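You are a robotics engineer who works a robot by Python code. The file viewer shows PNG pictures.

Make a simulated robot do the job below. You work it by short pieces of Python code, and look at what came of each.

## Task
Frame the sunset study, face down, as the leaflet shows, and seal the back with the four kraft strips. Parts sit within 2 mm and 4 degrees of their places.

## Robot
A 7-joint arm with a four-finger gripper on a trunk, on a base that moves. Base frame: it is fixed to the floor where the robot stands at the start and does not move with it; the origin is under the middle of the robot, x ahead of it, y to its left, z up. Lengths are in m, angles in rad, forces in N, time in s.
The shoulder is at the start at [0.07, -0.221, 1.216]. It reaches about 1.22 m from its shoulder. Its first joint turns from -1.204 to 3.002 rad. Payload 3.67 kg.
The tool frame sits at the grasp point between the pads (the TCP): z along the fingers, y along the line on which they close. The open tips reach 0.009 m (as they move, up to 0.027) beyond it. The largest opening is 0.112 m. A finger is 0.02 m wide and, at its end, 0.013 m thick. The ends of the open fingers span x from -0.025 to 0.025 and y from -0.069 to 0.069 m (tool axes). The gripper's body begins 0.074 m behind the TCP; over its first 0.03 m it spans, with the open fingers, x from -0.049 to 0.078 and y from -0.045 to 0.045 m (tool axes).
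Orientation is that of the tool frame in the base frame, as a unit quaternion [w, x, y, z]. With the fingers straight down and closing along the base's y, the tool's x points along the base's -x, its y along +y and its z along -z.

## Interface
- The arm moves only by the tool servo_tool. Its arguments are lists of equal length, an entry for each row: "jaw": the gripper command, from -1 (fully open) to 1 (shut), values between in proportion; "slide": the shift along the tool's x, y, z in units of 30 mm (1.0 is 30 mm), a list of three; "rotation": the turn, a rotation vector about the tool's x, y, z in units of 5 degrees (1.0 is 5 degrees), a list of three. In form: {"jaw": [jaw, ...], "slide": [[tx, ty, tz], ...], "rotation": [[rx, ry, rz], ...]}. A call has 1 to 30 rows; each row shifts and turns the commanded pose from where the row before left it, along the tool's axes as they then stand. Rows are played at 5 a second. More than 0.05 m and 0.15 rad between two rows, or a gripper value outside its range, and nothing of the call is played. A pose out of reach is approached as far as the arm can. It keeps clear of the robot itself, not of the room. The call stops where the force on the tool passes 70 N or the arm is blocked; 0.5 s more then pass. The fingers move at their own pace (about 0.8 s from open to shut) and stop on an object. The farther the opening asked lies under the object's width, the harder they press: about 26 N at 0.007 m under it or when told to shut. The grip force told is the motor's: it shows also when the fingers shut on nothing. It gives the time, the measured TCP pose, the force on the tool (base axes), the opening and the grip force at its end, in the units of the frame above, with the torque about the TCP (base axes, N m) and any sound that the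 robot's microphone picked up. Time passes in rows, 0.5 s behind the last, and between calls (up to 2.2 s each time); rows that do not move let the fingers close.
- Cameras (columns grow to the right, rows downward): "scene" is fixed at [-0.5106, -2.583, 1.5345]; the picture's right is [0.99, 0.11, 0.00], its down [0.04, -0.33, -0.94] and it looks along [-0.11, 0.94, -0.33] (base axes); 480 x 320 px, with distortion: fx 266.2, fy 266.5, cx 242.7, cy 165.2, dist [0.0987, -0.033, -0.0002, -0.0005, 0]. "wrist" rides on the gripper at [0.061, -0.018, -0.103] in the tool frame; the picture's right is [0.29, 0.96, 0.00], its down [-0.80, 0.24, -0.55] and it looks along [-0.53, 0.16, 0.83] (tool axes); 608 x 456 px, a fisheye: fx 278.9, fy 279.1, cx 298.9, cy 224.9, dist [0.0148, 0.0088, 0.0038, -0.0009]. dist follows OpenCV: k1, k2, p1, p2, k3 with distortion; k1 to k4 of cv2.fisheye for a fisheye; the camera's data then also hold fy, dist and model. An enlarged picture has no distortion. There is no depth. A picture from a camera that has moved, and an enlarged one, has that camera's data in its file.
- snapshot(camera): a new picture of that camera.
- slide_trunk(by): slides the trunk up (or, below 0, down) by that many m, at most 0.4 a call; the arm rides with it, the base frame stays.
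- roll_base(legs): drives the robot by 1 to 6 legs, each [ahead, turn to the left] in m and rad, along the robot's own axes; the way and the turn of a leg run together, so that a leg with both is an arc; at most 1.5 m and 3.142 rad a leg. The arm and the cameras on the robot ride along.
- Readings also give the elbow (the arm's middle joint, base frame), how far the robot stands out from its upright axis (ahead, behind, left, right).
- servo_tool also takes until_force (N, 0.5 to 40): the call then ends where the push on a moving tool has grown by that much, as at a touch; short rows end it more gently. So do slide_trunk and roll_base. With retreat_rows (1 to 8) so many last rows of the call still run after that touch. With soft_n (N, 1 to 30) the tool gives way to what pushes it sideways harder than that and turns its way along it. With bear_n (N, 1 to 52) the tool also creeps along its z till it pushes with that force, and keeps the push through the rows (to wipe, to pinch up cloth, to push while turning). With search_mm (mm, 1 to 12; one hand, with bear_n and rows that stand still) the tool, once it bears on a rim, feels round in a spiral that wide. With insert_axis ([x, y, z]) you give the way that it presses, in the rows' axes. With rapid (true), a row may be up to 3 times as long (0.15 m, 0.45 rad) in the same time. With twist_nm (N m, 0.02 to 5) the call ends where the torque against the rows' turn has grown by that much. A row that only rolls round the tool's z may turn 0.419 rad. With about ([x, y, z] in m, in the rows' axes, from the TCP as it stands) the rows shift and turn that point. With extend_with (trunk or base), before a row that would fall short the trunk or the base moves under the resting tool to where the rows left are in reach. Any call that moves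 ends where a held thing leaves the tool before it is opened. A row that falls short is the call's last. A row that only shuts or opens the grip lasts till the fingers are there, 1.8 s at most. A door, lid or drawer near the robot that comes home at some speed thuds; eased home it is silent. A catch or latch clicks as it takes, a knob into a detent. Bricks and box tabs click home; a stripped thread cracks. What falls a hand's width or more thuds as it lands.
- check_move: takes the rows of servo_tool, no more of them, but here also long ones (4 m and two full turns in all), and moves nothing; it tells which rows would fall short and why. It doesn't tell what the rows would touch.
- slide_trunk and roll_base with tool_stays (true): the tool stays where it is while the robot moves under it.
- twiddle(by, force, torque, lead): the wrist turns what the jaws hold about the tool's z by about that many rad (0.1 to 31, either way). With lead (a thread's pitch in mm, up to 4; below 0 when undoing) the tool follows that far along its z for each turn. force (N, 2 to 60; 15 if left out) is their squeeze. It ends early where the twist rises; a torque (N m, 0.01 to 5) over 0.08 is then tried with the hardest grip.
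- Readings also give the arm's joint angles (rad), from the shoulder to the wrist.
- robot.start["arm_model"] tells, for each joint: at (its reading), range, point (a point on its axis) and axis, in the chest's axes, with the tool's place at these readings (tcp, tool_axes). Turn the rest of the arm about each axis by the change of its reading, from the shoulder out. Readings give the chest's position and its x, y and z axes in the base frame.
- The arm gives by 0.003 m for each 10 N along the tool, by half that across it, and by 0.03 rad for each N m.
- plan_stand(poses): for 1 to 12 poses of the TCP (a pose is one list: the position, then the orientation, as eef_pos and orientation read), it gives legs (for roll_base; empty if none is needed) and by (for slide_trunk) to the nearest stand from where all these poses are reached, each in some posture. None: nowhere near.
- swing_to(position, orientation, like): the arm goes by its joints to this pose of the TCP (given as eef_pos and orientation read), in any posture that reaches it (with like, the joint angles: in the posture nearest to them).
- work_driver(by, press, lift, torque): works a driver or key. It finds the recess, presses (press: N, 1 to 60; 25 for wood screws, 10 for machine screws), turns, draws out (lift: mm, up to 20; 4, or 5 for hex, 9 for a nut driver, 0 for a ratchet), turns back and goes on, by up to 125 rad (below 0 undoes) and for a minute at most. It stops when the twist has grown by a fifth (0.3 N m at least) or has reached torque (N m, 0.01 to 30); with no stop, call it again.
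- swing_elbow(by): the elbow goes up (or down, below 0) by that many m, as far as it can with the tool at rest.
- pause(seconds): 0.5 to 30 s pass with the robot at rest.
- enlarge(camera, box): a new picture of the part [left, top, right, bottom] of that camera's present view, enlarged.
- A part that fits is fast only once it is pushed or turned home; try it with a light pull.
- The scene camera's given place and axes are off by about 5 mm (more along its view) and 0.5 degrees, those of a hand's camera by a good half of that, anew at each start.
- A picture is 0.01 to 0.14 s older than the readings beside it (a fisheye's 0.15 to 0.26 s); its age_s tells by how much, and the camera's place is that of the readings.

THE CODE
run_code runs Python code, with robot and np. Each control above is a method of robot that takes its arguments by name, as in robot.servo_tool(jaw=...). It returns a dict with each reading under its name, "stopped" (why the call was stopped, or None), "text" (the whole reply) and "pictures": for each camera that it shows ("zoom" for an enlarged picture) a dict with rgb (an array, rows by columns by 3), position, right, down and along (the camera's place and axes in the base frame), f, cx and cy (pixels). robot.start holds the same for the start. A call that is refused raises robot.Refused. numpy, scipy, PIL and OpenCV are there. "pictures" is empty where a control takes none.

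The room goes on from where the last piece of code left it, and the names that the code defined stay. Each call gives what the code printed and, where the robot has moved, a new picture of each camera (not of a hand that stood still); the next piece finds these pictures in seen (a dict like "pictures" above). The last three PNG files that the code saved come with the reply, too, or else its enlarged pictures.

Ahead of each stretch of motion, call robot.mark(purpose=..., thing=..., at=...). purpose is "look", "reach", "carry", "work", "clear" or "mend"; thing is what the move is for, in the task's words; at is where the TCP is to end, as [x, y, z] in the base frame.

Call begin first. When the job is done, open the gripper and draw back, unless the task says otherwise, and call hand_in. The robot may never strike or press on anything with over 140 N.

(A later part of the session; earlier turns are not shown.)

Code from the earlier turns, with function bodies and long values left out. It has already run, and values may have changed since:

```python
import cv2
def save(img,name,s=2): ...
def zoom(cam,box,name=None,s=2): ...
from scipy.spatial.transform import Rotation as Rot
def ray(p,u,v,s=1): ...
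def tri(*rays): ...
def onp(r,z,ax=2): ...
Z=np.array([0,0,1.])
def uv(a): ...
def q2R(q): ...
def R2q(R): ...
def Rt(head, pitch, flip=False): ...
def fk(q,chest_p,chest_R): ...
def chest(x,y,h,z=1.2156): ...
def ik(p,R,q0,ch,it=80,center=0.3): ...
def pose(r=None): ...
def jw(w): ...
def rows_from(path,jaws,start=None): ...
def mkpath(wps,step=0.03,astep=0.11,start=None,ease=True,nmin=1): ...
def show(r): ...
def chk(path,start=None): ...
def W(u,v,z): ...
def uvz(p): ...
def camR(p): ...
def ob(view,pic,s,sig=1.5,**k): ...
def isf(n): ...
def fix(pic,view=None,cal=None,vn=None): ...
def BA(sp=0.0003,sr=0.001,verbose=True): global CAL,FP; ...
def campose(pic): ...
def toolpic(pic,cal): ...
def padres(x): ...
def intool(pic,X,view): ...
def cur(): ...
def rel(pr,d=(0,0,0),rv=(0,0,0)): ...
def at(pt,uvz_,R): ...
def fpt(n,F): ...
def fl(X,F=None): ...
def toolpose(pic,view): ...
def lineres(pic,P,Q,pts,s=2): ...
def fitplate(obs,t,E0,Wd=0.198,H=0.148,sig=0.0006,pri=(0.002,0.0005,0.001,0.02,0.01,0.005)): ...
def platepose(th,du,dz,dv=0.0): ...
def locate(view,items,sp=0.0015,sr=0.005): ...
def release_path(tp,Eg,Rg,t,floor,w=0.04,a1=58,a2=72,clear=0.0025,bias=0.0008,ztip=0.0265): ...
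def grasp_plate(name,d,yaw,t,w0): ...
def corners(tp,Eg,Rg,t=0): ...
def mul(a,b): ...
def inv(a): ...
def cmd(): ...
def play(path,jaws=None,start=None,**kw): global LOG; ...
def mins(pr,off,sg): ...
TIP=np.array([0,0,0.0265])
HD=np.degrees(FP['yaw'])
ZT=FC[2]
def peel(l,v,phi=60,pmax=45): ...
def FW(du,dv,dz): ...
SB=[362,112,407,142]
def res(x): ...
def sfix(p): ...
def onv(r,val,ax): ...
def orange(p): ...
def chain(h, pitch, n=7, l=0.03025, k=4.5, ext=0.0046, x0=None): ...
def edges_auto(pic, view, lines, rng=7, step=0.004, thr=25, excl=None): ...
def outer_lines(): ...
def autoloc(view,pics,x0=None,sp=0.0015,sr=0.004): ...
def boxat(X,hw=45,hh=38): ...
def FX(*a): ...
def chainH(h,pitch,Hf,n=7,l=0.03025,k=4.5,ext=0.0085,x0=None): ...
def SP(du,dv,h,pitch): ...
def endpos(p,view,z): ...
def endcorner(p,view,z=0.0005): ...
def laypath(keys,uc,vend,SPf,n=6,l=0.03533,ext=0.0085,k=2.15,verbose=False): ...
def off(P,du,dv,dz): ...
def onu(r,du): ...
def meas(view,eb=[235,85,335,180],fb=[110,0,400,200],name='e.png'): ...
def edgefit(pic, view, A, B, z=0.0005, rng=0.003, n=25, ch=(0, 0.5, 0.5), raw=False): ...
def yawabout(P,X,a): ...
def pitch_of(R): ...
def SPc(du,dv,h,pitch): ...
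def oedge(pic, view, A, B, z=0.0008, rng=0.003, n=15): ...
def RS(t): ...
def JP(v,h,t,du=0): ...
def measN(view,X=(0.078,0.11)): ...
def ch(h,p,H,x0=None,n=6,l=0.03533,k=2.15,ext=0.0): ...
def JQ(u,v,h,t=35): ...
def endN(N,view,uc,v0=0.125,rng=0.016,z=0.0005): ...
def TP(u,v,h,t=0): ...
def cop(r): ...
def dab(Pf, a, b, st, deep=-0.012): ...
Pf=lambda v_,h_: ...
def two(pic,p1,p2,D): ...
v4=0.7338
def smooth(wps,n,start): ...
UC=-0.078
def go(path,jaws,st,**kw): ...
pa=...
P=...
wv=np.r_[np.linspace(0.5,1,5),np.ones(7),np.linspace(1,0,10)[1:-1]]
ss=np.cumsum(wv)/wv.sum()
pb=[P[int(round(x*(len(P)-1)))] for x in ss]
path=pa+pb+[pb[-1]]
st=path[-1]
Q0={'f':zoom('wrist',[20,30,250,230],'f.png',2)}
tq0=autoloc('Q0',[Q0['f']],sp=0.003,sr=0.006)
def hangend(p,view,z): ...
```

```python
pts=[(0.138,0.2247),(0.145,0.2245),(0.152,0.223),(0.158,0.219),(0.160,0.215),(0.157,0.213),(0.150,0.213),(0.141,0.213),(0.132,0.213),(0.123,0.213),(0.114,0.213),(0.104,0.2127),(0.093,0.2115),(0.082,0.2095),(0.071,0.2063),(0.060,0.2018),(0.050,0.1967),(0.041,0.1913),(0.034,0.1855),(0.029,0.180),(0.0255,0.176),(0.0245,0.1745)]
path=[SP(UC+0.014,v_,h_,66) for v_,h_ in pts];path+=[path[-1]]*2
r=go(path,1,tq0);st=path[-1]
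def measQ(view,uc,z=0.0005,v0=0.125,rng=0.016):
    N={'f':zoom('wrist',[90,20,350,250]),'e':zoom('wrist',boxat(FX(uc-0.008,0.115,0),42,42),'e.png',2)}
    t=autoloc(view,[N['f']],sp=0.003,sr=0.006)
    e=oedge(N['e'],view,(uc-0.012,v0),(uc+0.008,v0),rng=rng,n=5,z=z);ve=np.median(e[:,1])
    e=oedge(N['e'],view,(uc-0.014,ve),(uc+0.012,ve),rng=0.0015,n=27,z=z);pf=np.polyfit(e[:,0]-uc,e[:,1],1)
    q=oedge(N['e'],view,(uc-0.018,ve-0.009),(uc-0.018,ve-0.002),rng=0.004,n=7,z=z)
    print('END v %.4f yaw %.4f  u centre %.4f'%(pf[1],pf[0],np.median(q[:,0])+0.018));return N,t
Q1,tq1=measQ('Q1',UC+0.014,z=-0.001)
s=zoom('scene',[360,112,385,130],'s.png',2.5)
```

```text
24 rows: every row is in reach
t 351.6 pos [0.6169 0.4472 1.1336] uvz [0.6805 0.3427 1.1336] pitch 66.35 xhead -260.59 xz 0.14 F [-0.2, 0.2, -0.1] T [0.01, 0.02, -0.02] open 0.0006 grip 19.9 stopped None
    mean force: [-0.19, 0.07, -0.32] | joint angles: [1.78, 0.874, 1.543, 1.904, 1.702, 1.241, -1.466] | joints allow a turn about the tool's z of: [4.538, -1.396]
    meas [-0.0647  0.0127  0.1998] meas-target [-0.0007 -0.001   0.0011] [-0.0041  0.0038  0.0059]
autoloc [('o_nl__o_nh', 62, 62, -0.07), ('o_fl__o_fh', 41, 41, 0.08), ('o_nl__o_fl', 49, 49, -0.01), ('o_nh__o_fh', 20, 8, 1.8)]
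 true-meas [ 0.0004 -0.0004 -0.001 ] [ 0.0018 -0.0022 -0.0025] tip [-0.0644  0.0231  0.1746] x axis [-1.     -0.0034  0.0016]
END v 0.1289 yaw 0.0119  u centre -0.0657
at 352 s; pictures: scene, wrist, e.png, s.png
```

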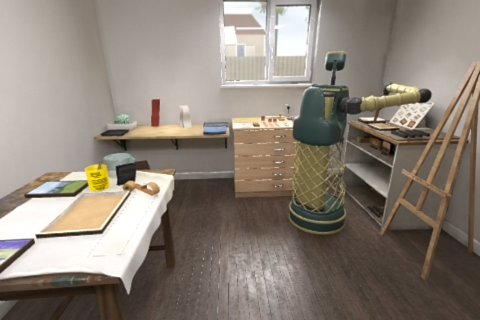

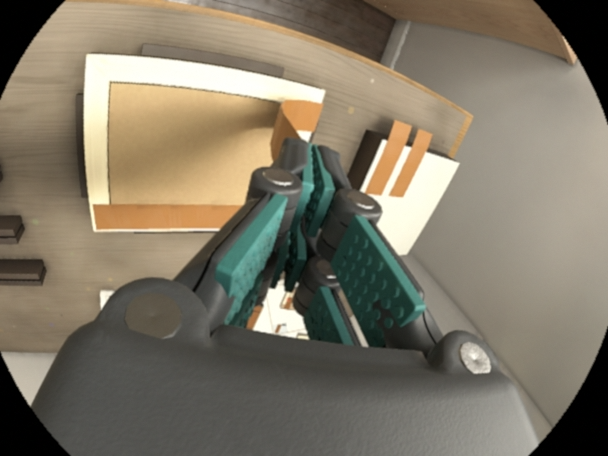

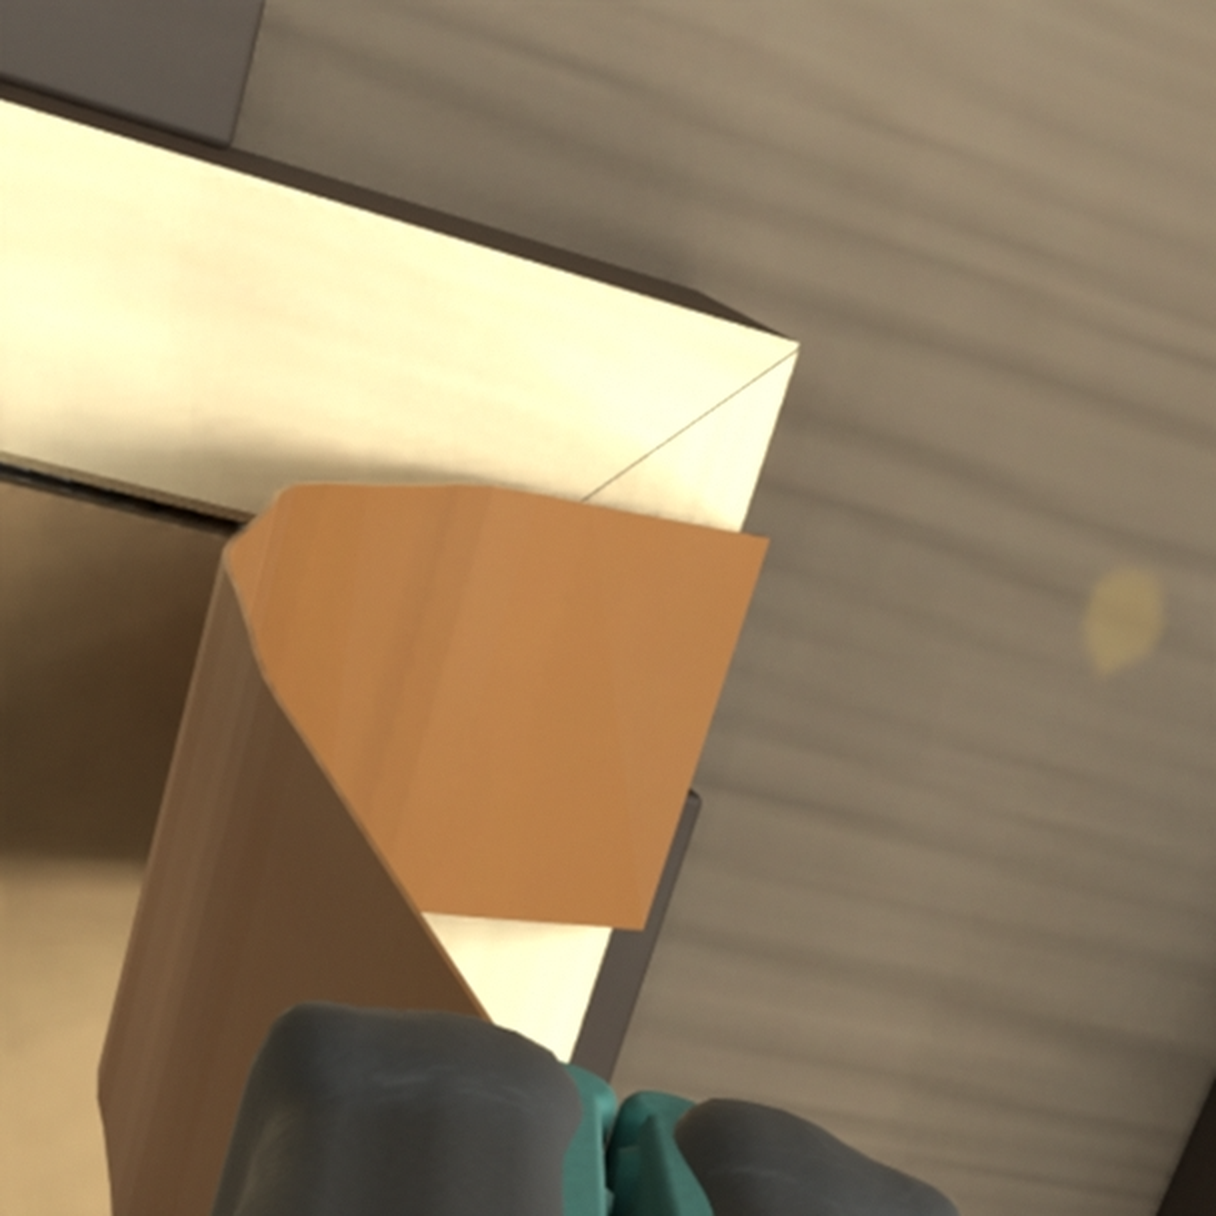

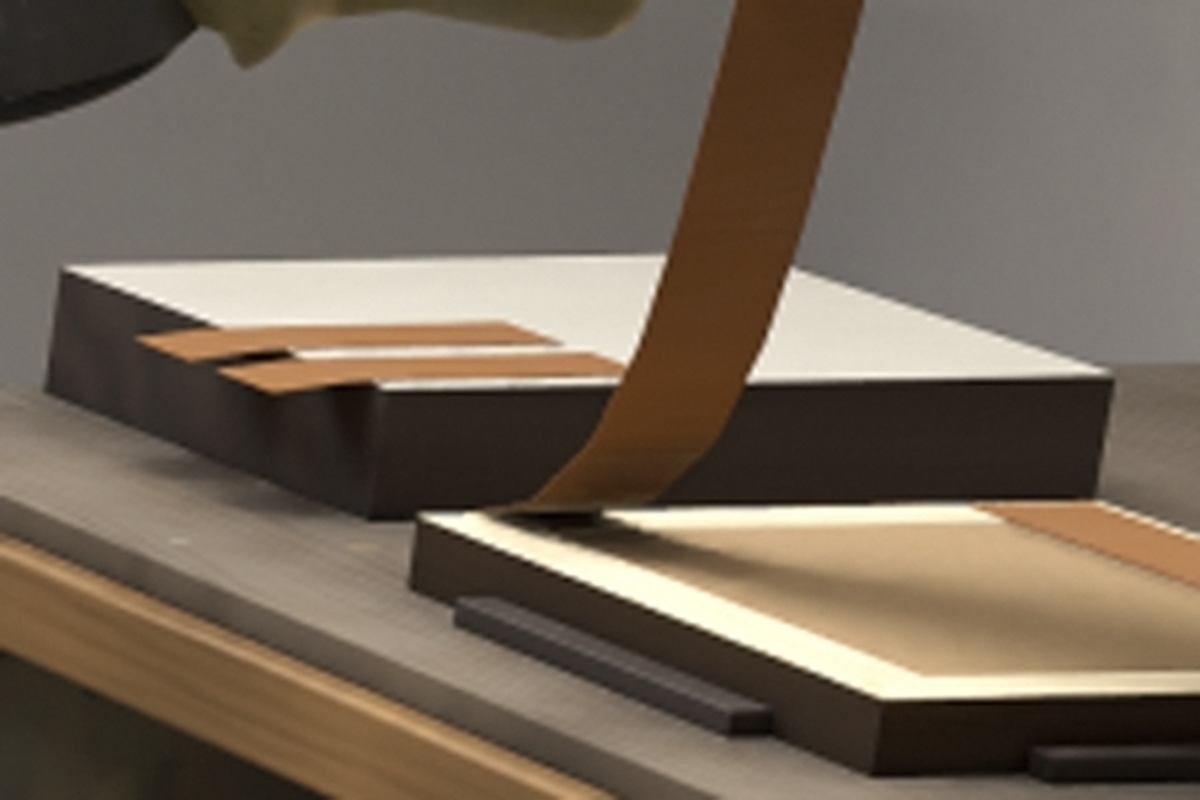

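```python
YQ=0.0
def SQ(u,v,h,p,yw=None):
    return at(TIP,FW(u,v,h),Rot.from_rotvec(Z*(YQ if yw is None else yw)).as_matrix()@Rt(HD+90,p,True))
path=[SQ(UC+0.014+a,0.0245+b,0.1745,66,y_) for a,b,y_ in [(0,-0.0015,-0.001),(-0.001,-0.0038,-0.003),(-0.0035,-0.005,-0.005),(-0.006,-0.005,-0.007),(-0.0072,-0.005,-0.007)]];YQ=-0.007
path+=[path[-1]]*2
r=play(path,1,start=st);st=path[-1]
Q2,tq2=measQ('Q2',UC+0.006,v0=0.12,rng=0.01)
```

```text
t 353.1 pos [0.6124 0.4418 1.1319] uvz [0.6752 0.3381 1.1319] pitch 66.27 xhead -261.07 xz 0.12 F [-0.3, 0.1, -0.4] T [-0.01, -0.03, 0.0] open 0.0006 grip 20.6 stopped None
    mean force: [-0.06, 0.3, 0.35] | joint angles: [1.785, 0.883, 1.539, 1.929, 1.696, 1.237, -1.44] | joints allow a turn about the tool's z of: [4.363, -1.571]
    meas [-0.0723  0.0076  0.1989] meas-target [-0.0011 -0.0011  0.0002] [-0.0067  0.0035  0.003 ]
autoloc [('o_nl__o_nh', 62, 62, -0.02), ('o_fl__o_fh', 38, 38, -0.01), ('o_nl__o_fl', 49, 49, -0.01), ('o_nh__o_fh', 17, 15, -0.02)]
 true-meas [ 0.0009  0.0011 -0.0006] [ 0.0011 -0.0009 -0.0027] tip [-0.0714  0.0194  0.174 ] x axis [-1.      0.0067  0.0025]
END v 0.1142 yaw -0.0081  u centre -0.0723
at 353 s; pictures: scene, wrist, e.png
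```

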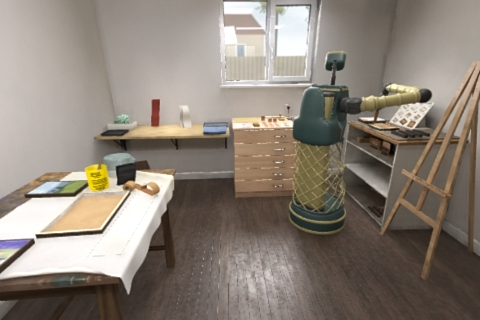

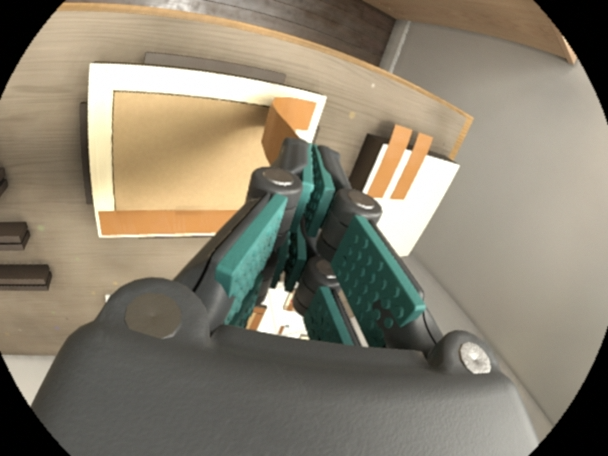

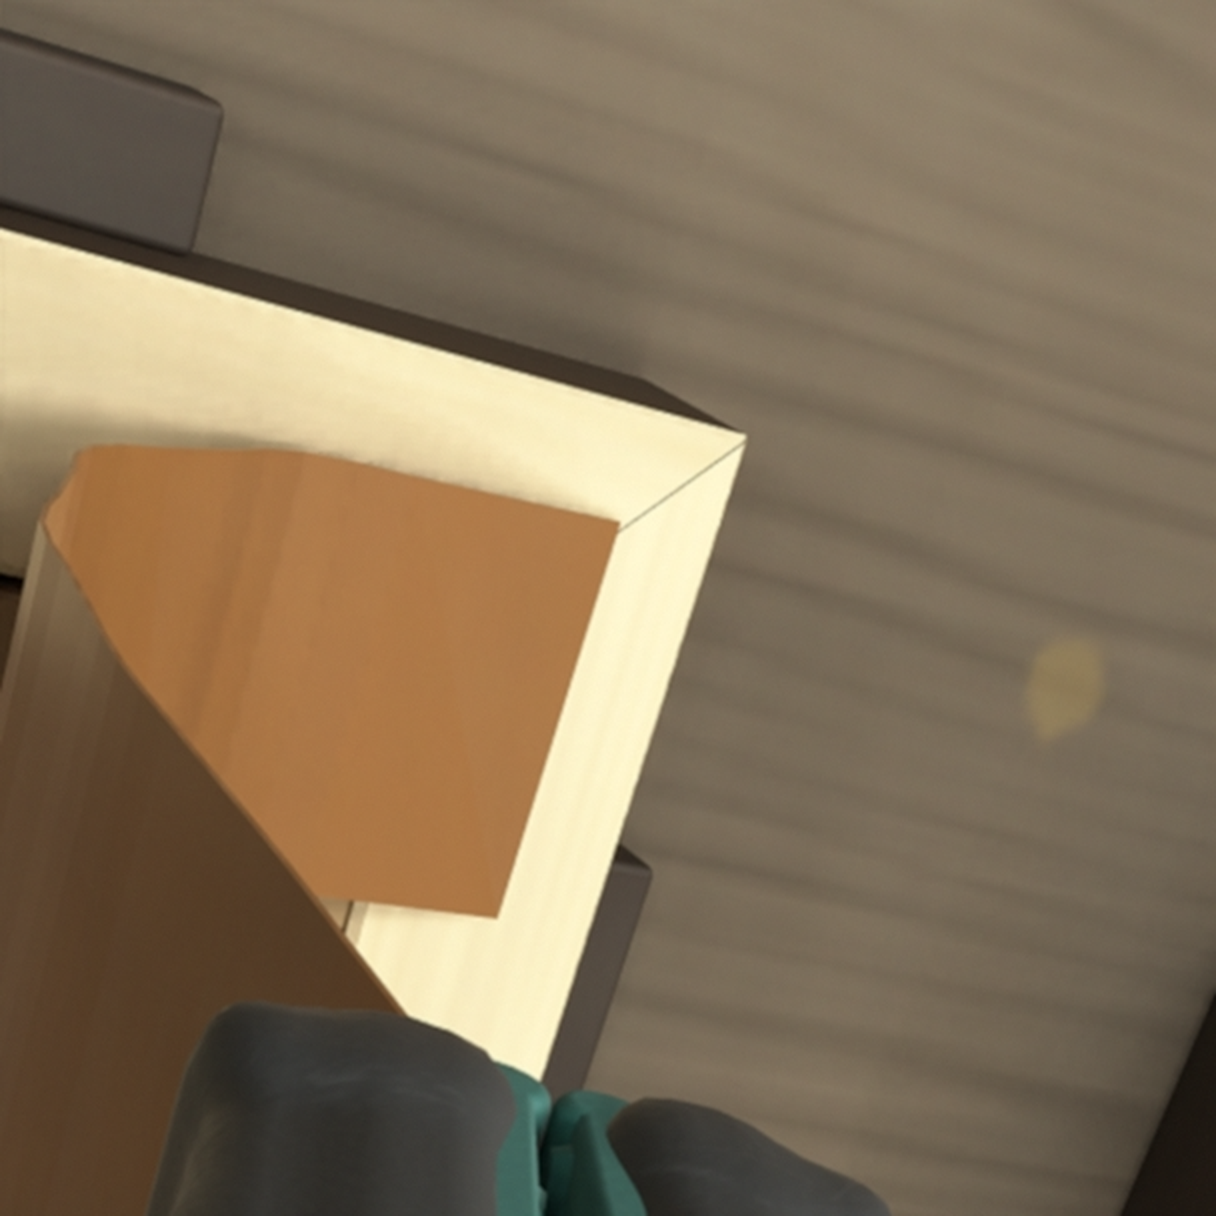

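```python
u0=UC+0.014-0.0072
path=[SQ(u0+a,0.0195+b,0.1745,66,y_) for a,b,y_ in [(0,0.003,-0.007),(0,0.009,-0.006),(-0.0003,0.0125,-0.004),(-0.0015,0.0135,-0.002),(-0.0027,0.0135,-0.001)]];YQ=-0.001
path+=[path[-1]]*2
r=play(path,1,start=st);st=path[-1]
Q3,tq3=measQ('Q3',UC+0.003,v0=0.12,rng=0.01)
```

```text
t 354.6 pos [0.607  0.4553 1.1337] uvz [0.6721 0.3523 1.1337] pitch 66.27 xhead -260.80 xz -0.29 F [1.5, -0.7, 0.3] T [0.02, -0.15, -0.16] open 0.0006 grip 21.0 stopped None
    mean force: [1.73, 0.0, 0.31] | joint angles: [1.775, 0.857, 1.552, 1.915, 1.681, 1.243, -1.431] | joints allow a turn about the tool's z of: [4.363, -1.571]
    meas [-0.0742  0.0212  0.2   ] meas-target [-0.0003 -0.001   0.0012] [-0.0044 -0.004  -0.0007]
autoloc [('o_nl__o_nh', 62, 62, -0.03), ('o_fl__o_fh', 42, 41, 0.04), ('o_nl__o_fl', 48, 48, 0.0), ('o_nh__o_fh', 14, 14, 0.02)]
 true-meas [ 0.0008  0.0004 -0.0015] [-0.0001 -0.0008 -0.0022] tip [-0.0733  0.0323  0.1742] x axis [-1.      0.004  -0.0048]
END v 0.1131 yaw -0.0010  u centre -0.0732
at 355 s; pictures: scene, wrist, e.png
```

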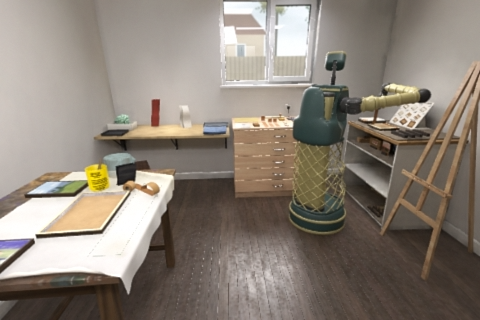

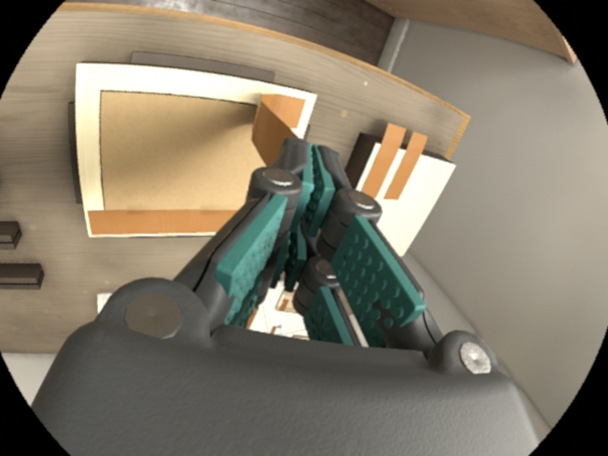

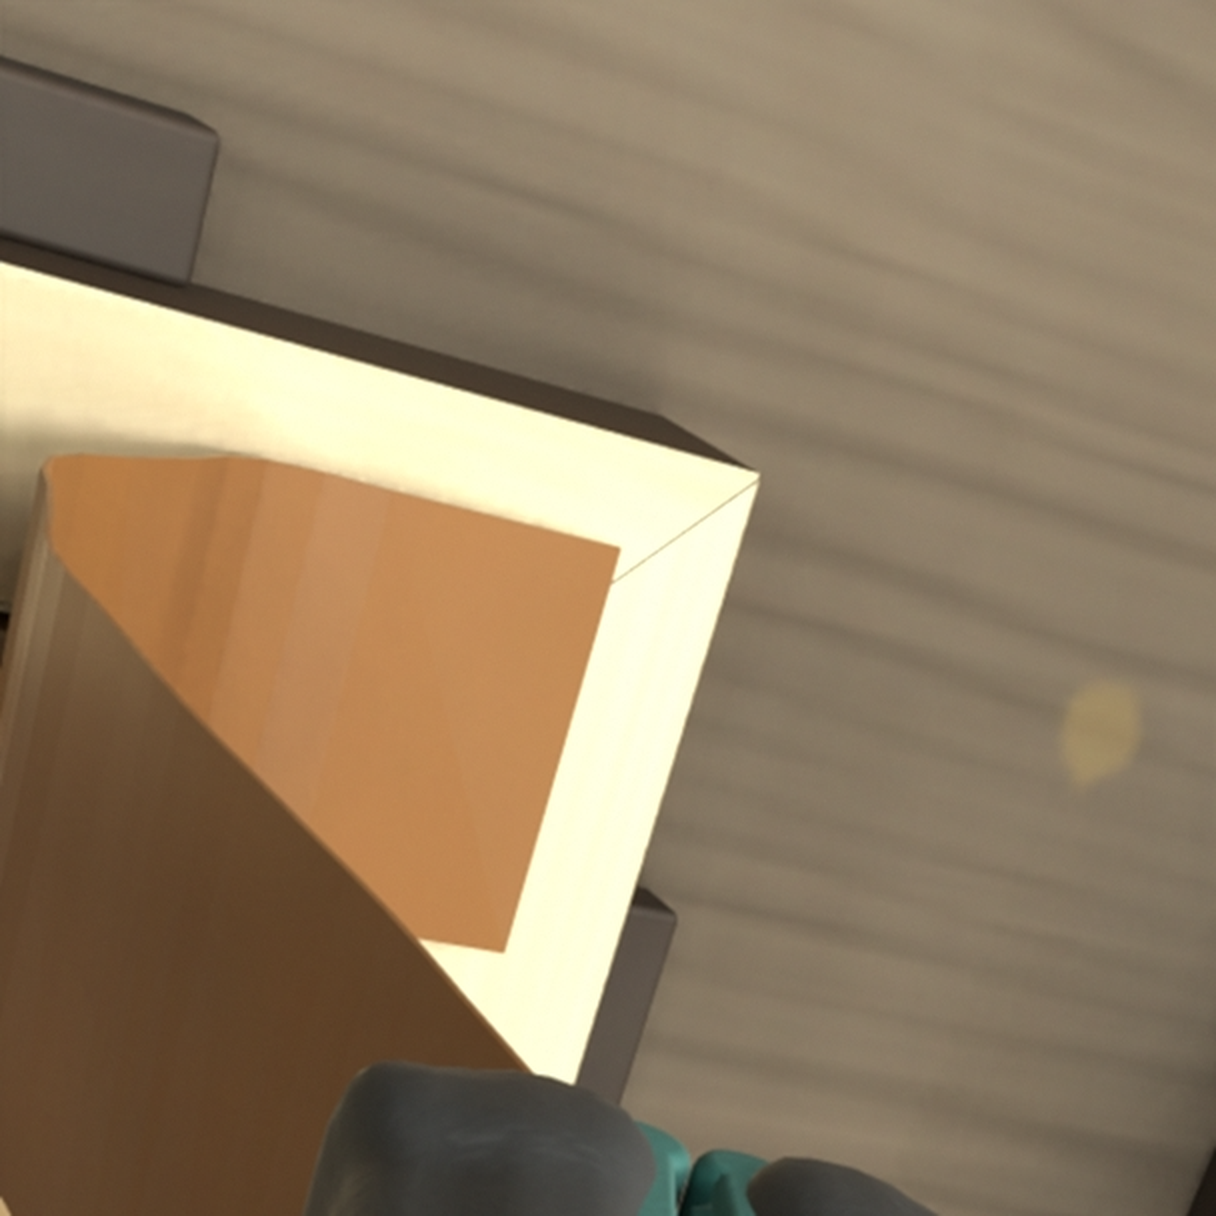

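```python
path=[SQ(u_,v_,h_,66) for u_,v_,h_ in [(-0.0739,0.036,0.176),(-0.0741,0.040,0.178),(-0.0752,0.041,0.179),(-0.0764,0.041,0.179)]]
path+=[path[-1]]*2
r=play(path,1,start=st);st=path[-1]
Q4,tq4=measQ('Q4',UC+0.001,v0=0.12,rng=0.01)
s=zoom('scene',[360,112,385,130],'s.png',2.5)
```

```text
t 355.9 pos [0.6023 0.4621 1.136 ] uvz [0.6685 0.3597 1.136 ] pitch 66.26 xhead -260.41 xz -0.14 F [-0.8, 0.0, -0.1] T [0.02, -0.02, -0.04] open 0.0006 grip 20.7 stopped None
    mean force: [0.16, 0.61, 0.01] | joint angles: [1.778, 0.84, 1.553, 1.902, 1.691, 1.246, -1.429] | joints allow a turn about the tool's z of: [4.363, -1.571]
    meas [-0.078   0.0291  0.2045] meas-target [-0.0016 -0.0012  0.0013] [-0.0064  0.0002  0.004 ]
autoloc [('o_nl__o_nh', 61, 61, -0.02), ('o_fl__o_fh', 44, 44, 0.03), ('o_nl__o_fl', 41, 41, 0.02), ('o_nh__o_fh', 11, 11, 0.04)]
 true-meas [ 0.0007  0.0012 -0.0015] [ 0.0011 -0.0004 -0.0014] tip [-0.0773  0.0409  0.1787] x axis [-1.     -0.0016 -0.0002]
END v 0.1148 yaw 0.0021  u centre -0.0783
at 356 s; pictures: scene, wrist, e.png, s.png
```

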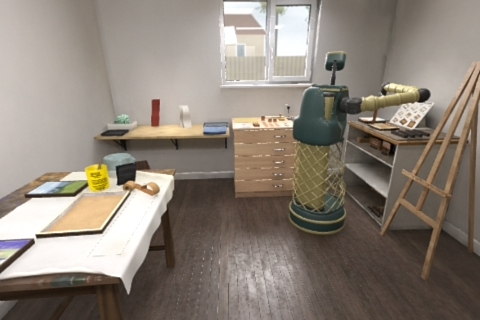

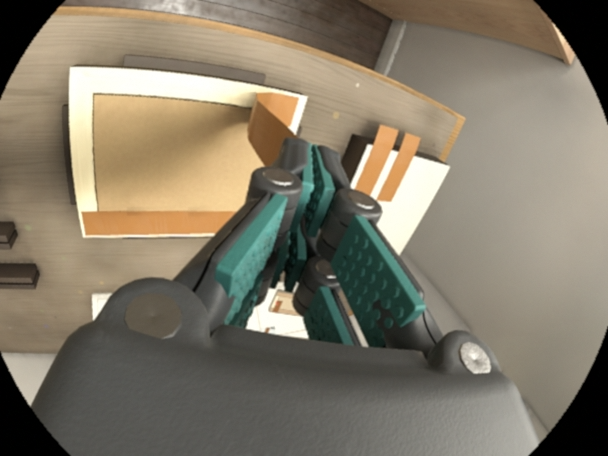

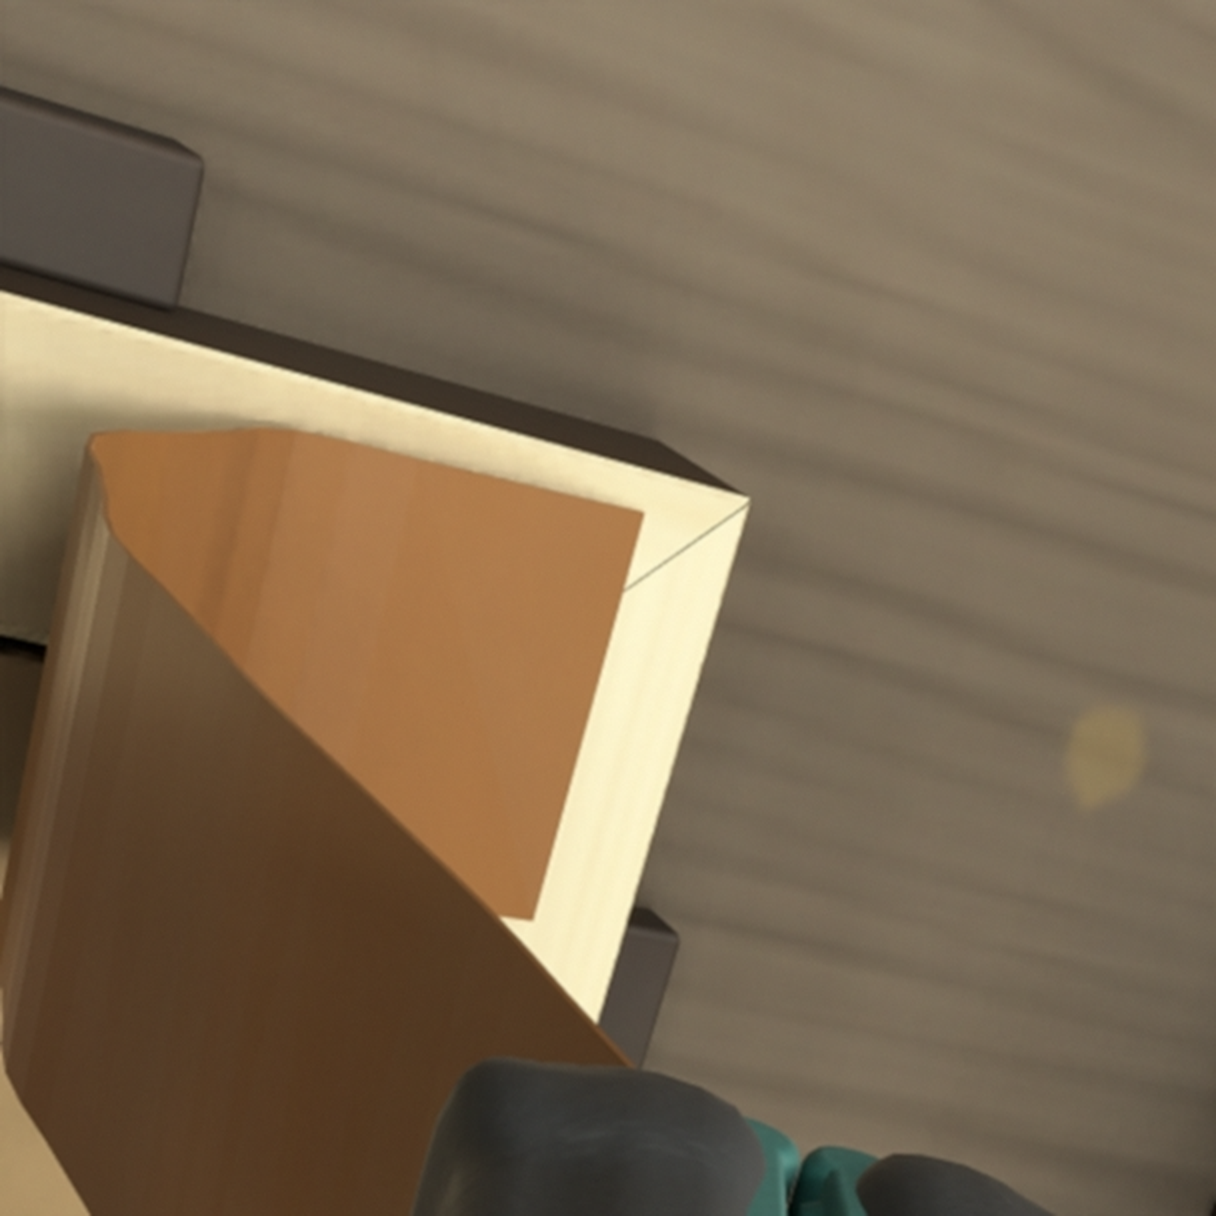

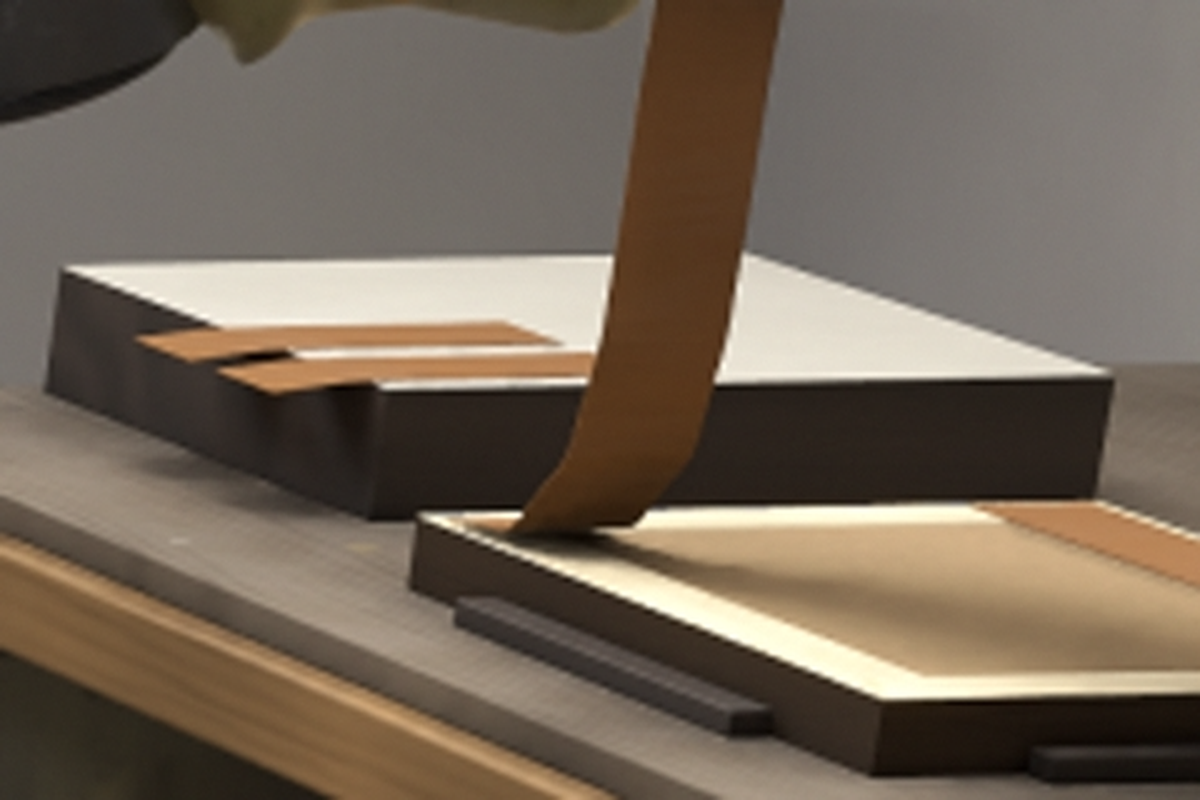

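```python
g=fix(Q4['e'],'Q4')
for x,y in [(643,513),(400,455),(292,431),(255,430),(150,432),(95,435),(87,450),(104,515),(230,657),(430,848),(635,1068)]: print(onu(ray(g,x,y,2),-0.0963))
print()
g=fix(Q2['e'],'Q2')
for x,y in [(620,521),(400,473),(310,453),(270,451),(85,446),(43,520),(120,655),(250,820),(405,1012)]: print(onu(ray(g,x,y,2),-0.0905))
for ext in (0.0085,0.013):
  for H in (-0.2,-0.4):
    a,sp,N=ch(0.1787,66,H,x0=np.radians([85,85,80,70,45,20]),ext=ext);print(ext,H,np.degrees(a).round(0),round(sp,4),(np.cumsum(0.03533*np.c_[-np.cos(a),np.sin(a)][::-1],0)+[0.1148,0]).round(4).tolist())
```

```text
[-0.0963  0.1151 -0.0001]
[-0.0963  0.0904  0.0035]
[-0.0963  0.0799  0.0059]
[-0.0963  0.0753  0.0102]
[-0.0963  0.0624  0.0237]
[-0.0963  0.056   0.0309]
[-0.0963  0.0535  0.0377]
[-0.0963  0.0485  0.0595]
[-0.0963  0.0467  0.0923]
[-0.0963  0.0469  0.1253]
[-0.0963  0.0456  0.1554]

[-0.0905  0.1144  0.0005]
[-0.0905  0.0901  0.0047]
[-0.0905  0.0809  0.0062]
[-0.0905  0.0756  0.0102]
[-0.0905  0.0528  0.0286]
[-0.0905  0.0389  0.0596]
[-0.0905  0.0322  0.0933]
[-0.0905  0.0285  0.1234]
[-0.0905  0.0254  0.1505]
0.0085 -0.2 [85. 88. 84. 70. 42. 14.] 0.0843 [[0.0805, 0.0085], [0.0543, 0.0322], [0.042, 0.0653], [0.0384, 0.1004], [0.0373, 0.1358], [0.0339, 0.1709]]
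0.0085 -0.4 [87. 92. 89. 74. 43. 11.] 0.0753 [[0.0802, 0.0069], [0.0544, 0.0311], [0.0445, 0.065], [0.0436, 0.1003], [0.0448, 0.1357], [0.0429, 0.1709]]
0.013 -0.2 [85. 88. 83. 68. 39. 10.] 0.0893 [[0.08, 0.0061], [0.0526, 0.0285], [0.0394, 0.0612], [0.0354, 0.0963], [0.0342, 0.1317], [0.0308, 0.1668]]
0.013 -0.4 [87. 92. 88. 72. 40.  7.] 0.0803 [[0.0798, 0.0045], [0.0528, 0.0273], [0.0419, 0.0609], [0.0406, 0.0962], [0.0417, 0.1315], [0.0398, 0.1668]]
at 356 s; pictures: none, as the robot has not moved
```

```python
path=[SQ(u_,v_,h_,66) for u_,v_,h_ in [(-0.0762,0.042,0.181),(-0.0750,0.0445,0.184),(-0.0728,0.046,0.1855),(-0.0706,0.046,0.186),(-0.0695,0.046,0.186)]]
path+=[path[-1]]*2
r=play(path,1,start=st);st=path[-1]
Q5,tq5=measQ('Q5',UC+0.006,v0=0.12,rng=0.01)
```

```text
t 357.4 pos [0.6088 0.468  1.1431] uvz [0.6759 0.3645 1.1431] pitch 66.26 xhead -260.41 xz -0.14 F [0.4, -0.6, 0.1] T [-0.02, -0.04, 0.01] open 0.0006 grip 20.5 stopped None
    mean force: [-0.07, 0.06, 0.01] | joint angles: [1.785, 0.831, 1.555, 1.876, 1.703, 1.253, -1.445] | joints allow a turn about the tool's z of: [5.061, -1.571]
    meas [-0.0712  0.0346  0.2108] meas-target [-0.0017 -0.0006  0.0006] [-0.0042 -0.0008  0.0065]
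autoloc [('o_nl__o_nh', 60, 60, -0.04), ('o_fl__o_fh', 48, 48, 0.02), ('o_nl__o_fl', 36, 36, -0.01), ('o_nh__o_fh', 12, 12, 0.01)]
 true-meas [ 0.0012 -0.     -0.0008] [-0.0008  0.0008 -0.0036] tip [-0.07    0.0452  0.1857] x axis [-1.     -0.0019  0.    ]
END v 0.1157 yaw 0.0022  u centre -0.0709
at 357 s; pictures: scene, wrist, e.png
```

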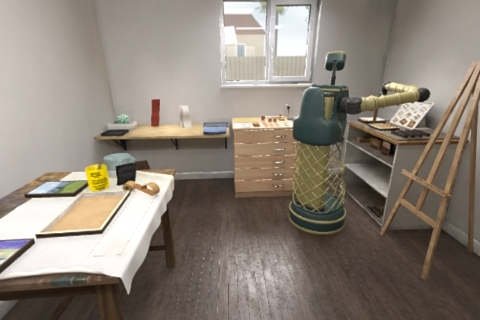

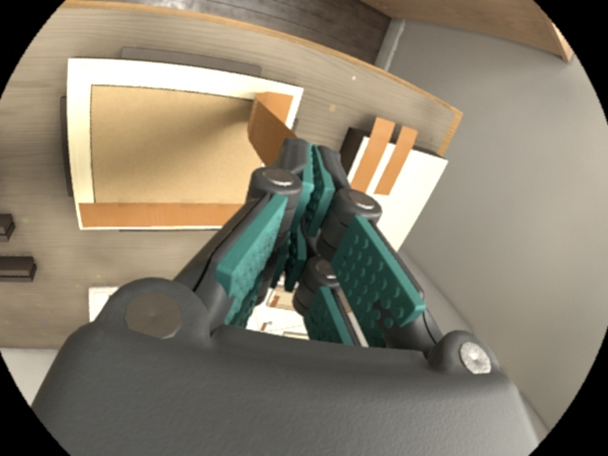

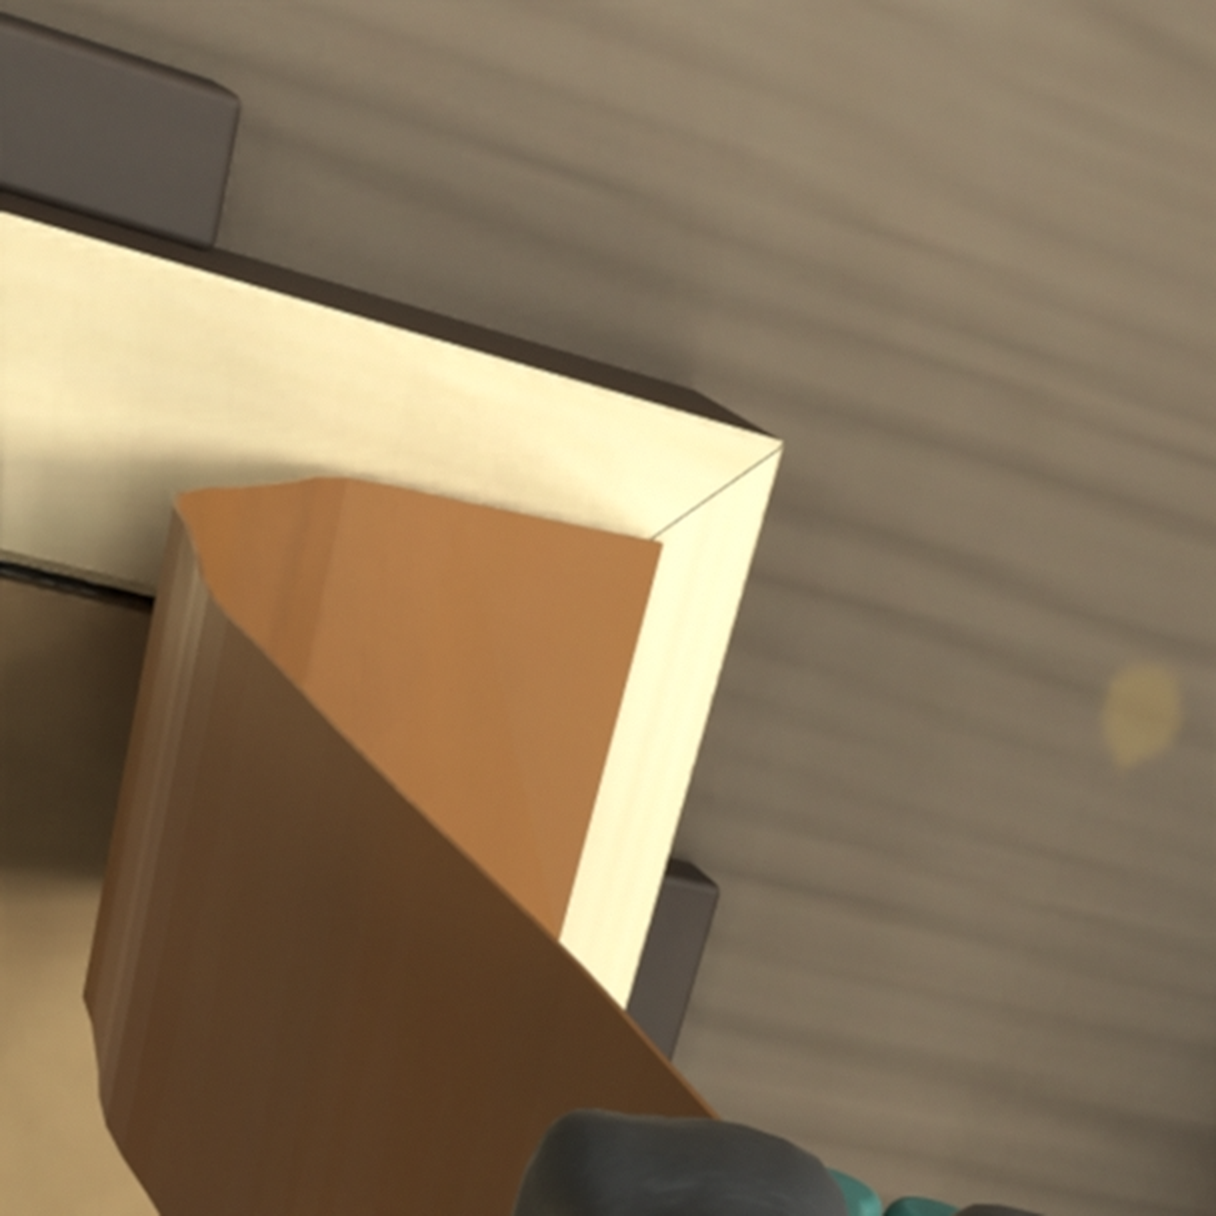

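```python
path=[SQ(u_,v_,h_,66) for u_,v_,h_ in [(-0.0695,0.0455,0.183),(-0.0693,0.043,0.176),(-0.0682,0.039,0.168),(-0.066,0.035,0.161),(-0.064,0.032,0.157),(-0.0635,0.031,0.156),(-0.065,0.031,0.156),(-0.068,0.032,0.156),(-0.0715,0.033,0.156),(-0.0745,0.034,0.156),(-0.0762,0.0345,0.156)]]
path+=[path[-1]]*2
r=play(path,1,start=st);st=path[-1]
Q6,tq6=measQ('Q6',UC,v0=0.12,rng=0.01)
```

```text
t 360.1 pos [0.6044 0.456  1.1142] uvz [0.6696 0.3534 1.1142] pitch 66.26 xhead -260.53 xz -0.12 F [-0.7, -0.3, -0.1] T [0.02, -0.04, -0.01] open 0.0006 grip 20.5 stopped None
    mean force: [0.31, -0.3, 0.0] | joint angles: [1.765, 0.857, 1.529, 1.923, 1.667, 1.215, -1.429] | joints allow a turn about the tool's z of: [4.363, -1.571]
    meas [-0.0777  0.0233  0.1812] meas-target [-0.0015 -0.0004  0.001 ] [-0.002  -0.0007  0.0043]
autoloc [('o_nl__o_nh', 61, 61, -0.03), ('o_fl__o_fh', 38, 38, 0.11), ('o_nl__o_fl', 41, 41, -0.03), ('o_nh__o_fh', 28, 12, 2.08)]
 true-meas [ 0.0012 -0.0015 -0.0014] [ 0.0038 -0.0022 -0.0006] tip [-0.0764  0.0327  0.1556] x axis [-1.     -0.0028 -0.003 ]
END v 0.1210 yaw 0.0043  u centre -0.0771
at 360 s; pictures: scene, wrist, e.png
```

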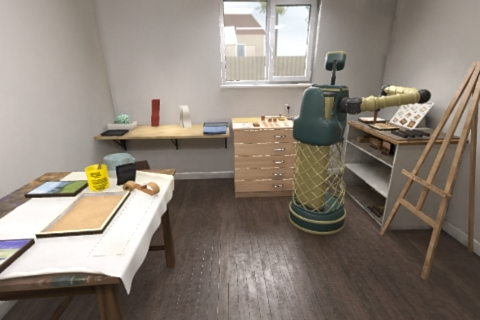

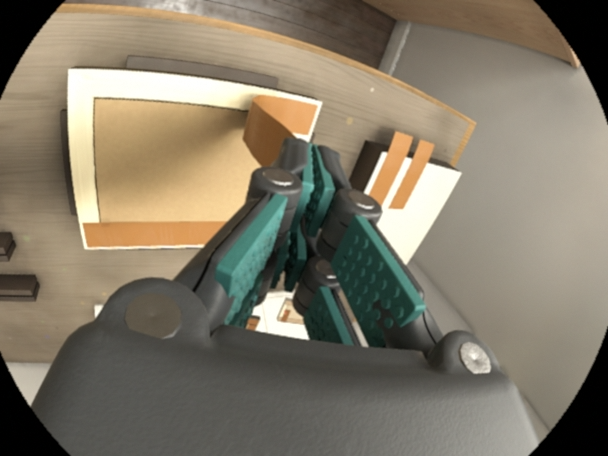

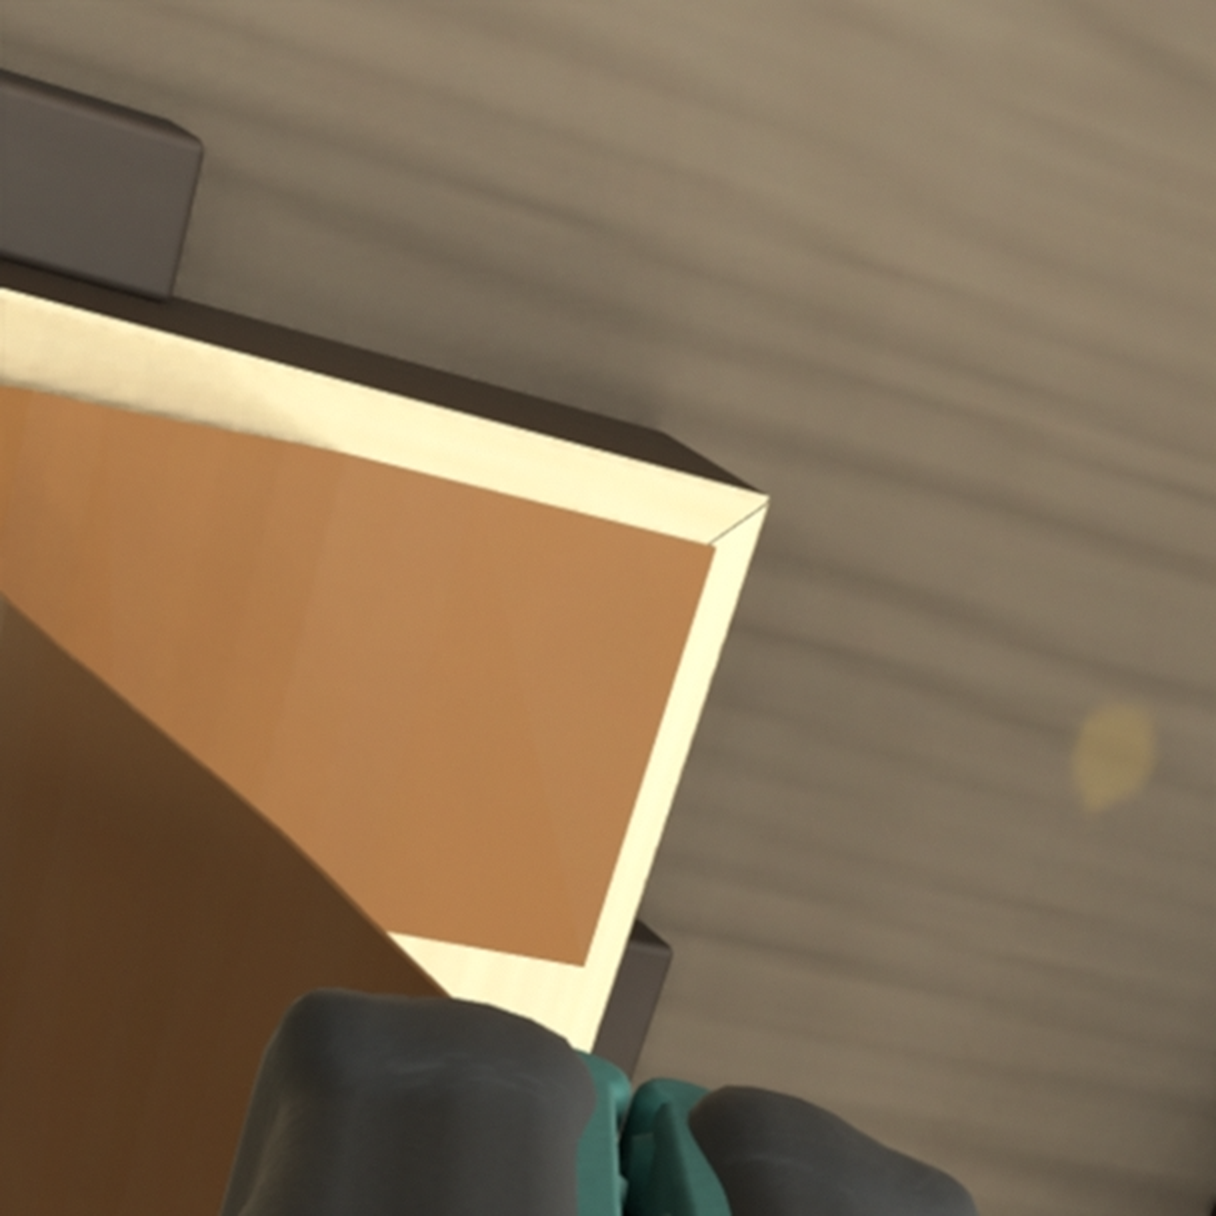

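```python
def gaps(N,view,uc,sgn):
    a=edgefit(N['e'],view,(uc-0.014,0.125),(uc+0.012,0.125),rng=0.0016,z=-0.0007);e=oedge(N['e'],view,(uc-0.014,0.121),(uc+0.012,0.121),rng=0.0025,n=27,z=0.0005)
    b=edgefit(N['e'],view,(sgn*0.1,0.095),(sgn*0.1,0.118),rng=0.0016,z=-0.0007);q=oedge(N['e'],view,(sgn*0.096,0.095),(sgn*0.096,0.118),rng=0.0025,n=20,z=0.0005)
    print('end gap %.4f side gap %.4f yaw %.4f'%((a[0][1]+a[1][1])/2-np.median(e[:,1]),abs((b[0][0]+b[1][0])/2-np.median(q[:,0])),np.polyfit(e[:,0],e[:,1],1)[0]-(a[1][1]-a[0][1])/0.026))
gaps(Q6,'Q6',UC,-1)
```

```text
edge [-0.092   0.1252] [-0.066   0.1253] inl 25 / 25 slope 0.0017
  edge [-0.0998  0.095 ] [-0.0998  0.118 ] inl 25 / 25 slope -0.0001
end gap 0.0042 side gap 0.0048 yaw 0.0022
at 360 s; pictures: none, as the robot has not moved
```

```python
ks=[(0.153,65.5,-0.75),(0.145,63.5,-0.65),(0.133,60.5,-0.5),(0.119,56.5,-0.3),(0.104,52.5,-0.1),(0.088,49.5,0),(0.072,47,0),(0.057,45,0),(0.046,44,0),(0.041,43.5,0)]
a=np.radians([91,97,88,57,13,0]);path=[]
for i,(h_,p_,H) in enumerate(ks):
    a,sp,N=ch(h_-0.001,p_,H,x0=a,ext=0.0095);f=(i+1)/len(ks);path.append(SQ(-0.0762-0.001*f,0.1212-sp,h_,p_,-0.001-0.003*f));print(h_,np.degrees(a).round(0),round(0.1212-sp,4))
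path+=[path[-1]]*2
r=go(path,1,st);st=path[-1]
Q7={'f':zoom('wrist',[130,60,420,300],'f.png',2),'e':zoom('wrist',[300,95,410,195],'e.png',2)}
tq7=autoloc('Q7',[Q7['f']],sp=0.003,sr=0.006)
s=zoom('scene',SB,'s.png',2.5)
```

```text
0.153 [90. 96. 87. 56. 14. -0.] 0.0299
0.145 [88. 92. 79. 47.  7.  0.] 0.0154
0.133 [83. 85. 70. 35.  0. -0.] -0.0025
0.119 [77. 74. 54. 21.  0.  0.] -0.0257
0.104 [70. 64. 41. 11.  0. -0.] -0.0438
0.088 [64. 55. 30.  2. -0. -0.] -0.0572
0.072 [57. 43. 17.  0.  0.  0.] -0.0701
0.057 [49. 31.  6.  0.  0. -0.] -0.0797
0.046 [44. 23. -0. -0. -0. -0.] -0.0849
0.041 [40. 18. -0. -0. -0. -0.] -0.0878
12 rows: every row is in reach
t 362.6 pos [0.6247 0.3276 0.993 ] uvz [0.6691 0.2234 0.993 ] pitch 43.70 xhead -260.71 xz 0.14 F [-0.2, 0.6, -0.6] T [-0.02, 0.08, 0.09] open 0.0006 grip 19.9 stopped None
    mean force: [-0.13, -0.51, -0.4] | joint angles: [1.518, 1.274, 1.477, 2.19, 1.487, 0.654, -1.587] | joints allow a turn about the tool's z of: [4.538, -1.396]
    meas [-0.0792 -0.1083  0.0603] meas-target [-0.002  -0.0013  0.0011] [-0.0043  0.0034  0.005 ]
autoloc [('o_nl__o_nh', 62, 62, -0.02), ('o_fl__o_fh', 10, 8, 0.08), ('o_nl__o_fl', 24, 24, 0.01), ('o_nh__o_fh', 23, 23, 0.06)]
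 true-meas [ 0.002   0.0008 -0.0014] [ 0.004  -0.0045 -0.0029] tip [-0.0772 -0.0883  0.0407] x axis [-1.      0.0018 -0.0011]
at 363 s; pictures: scene, wrist, f.png, e.png, s.png
```

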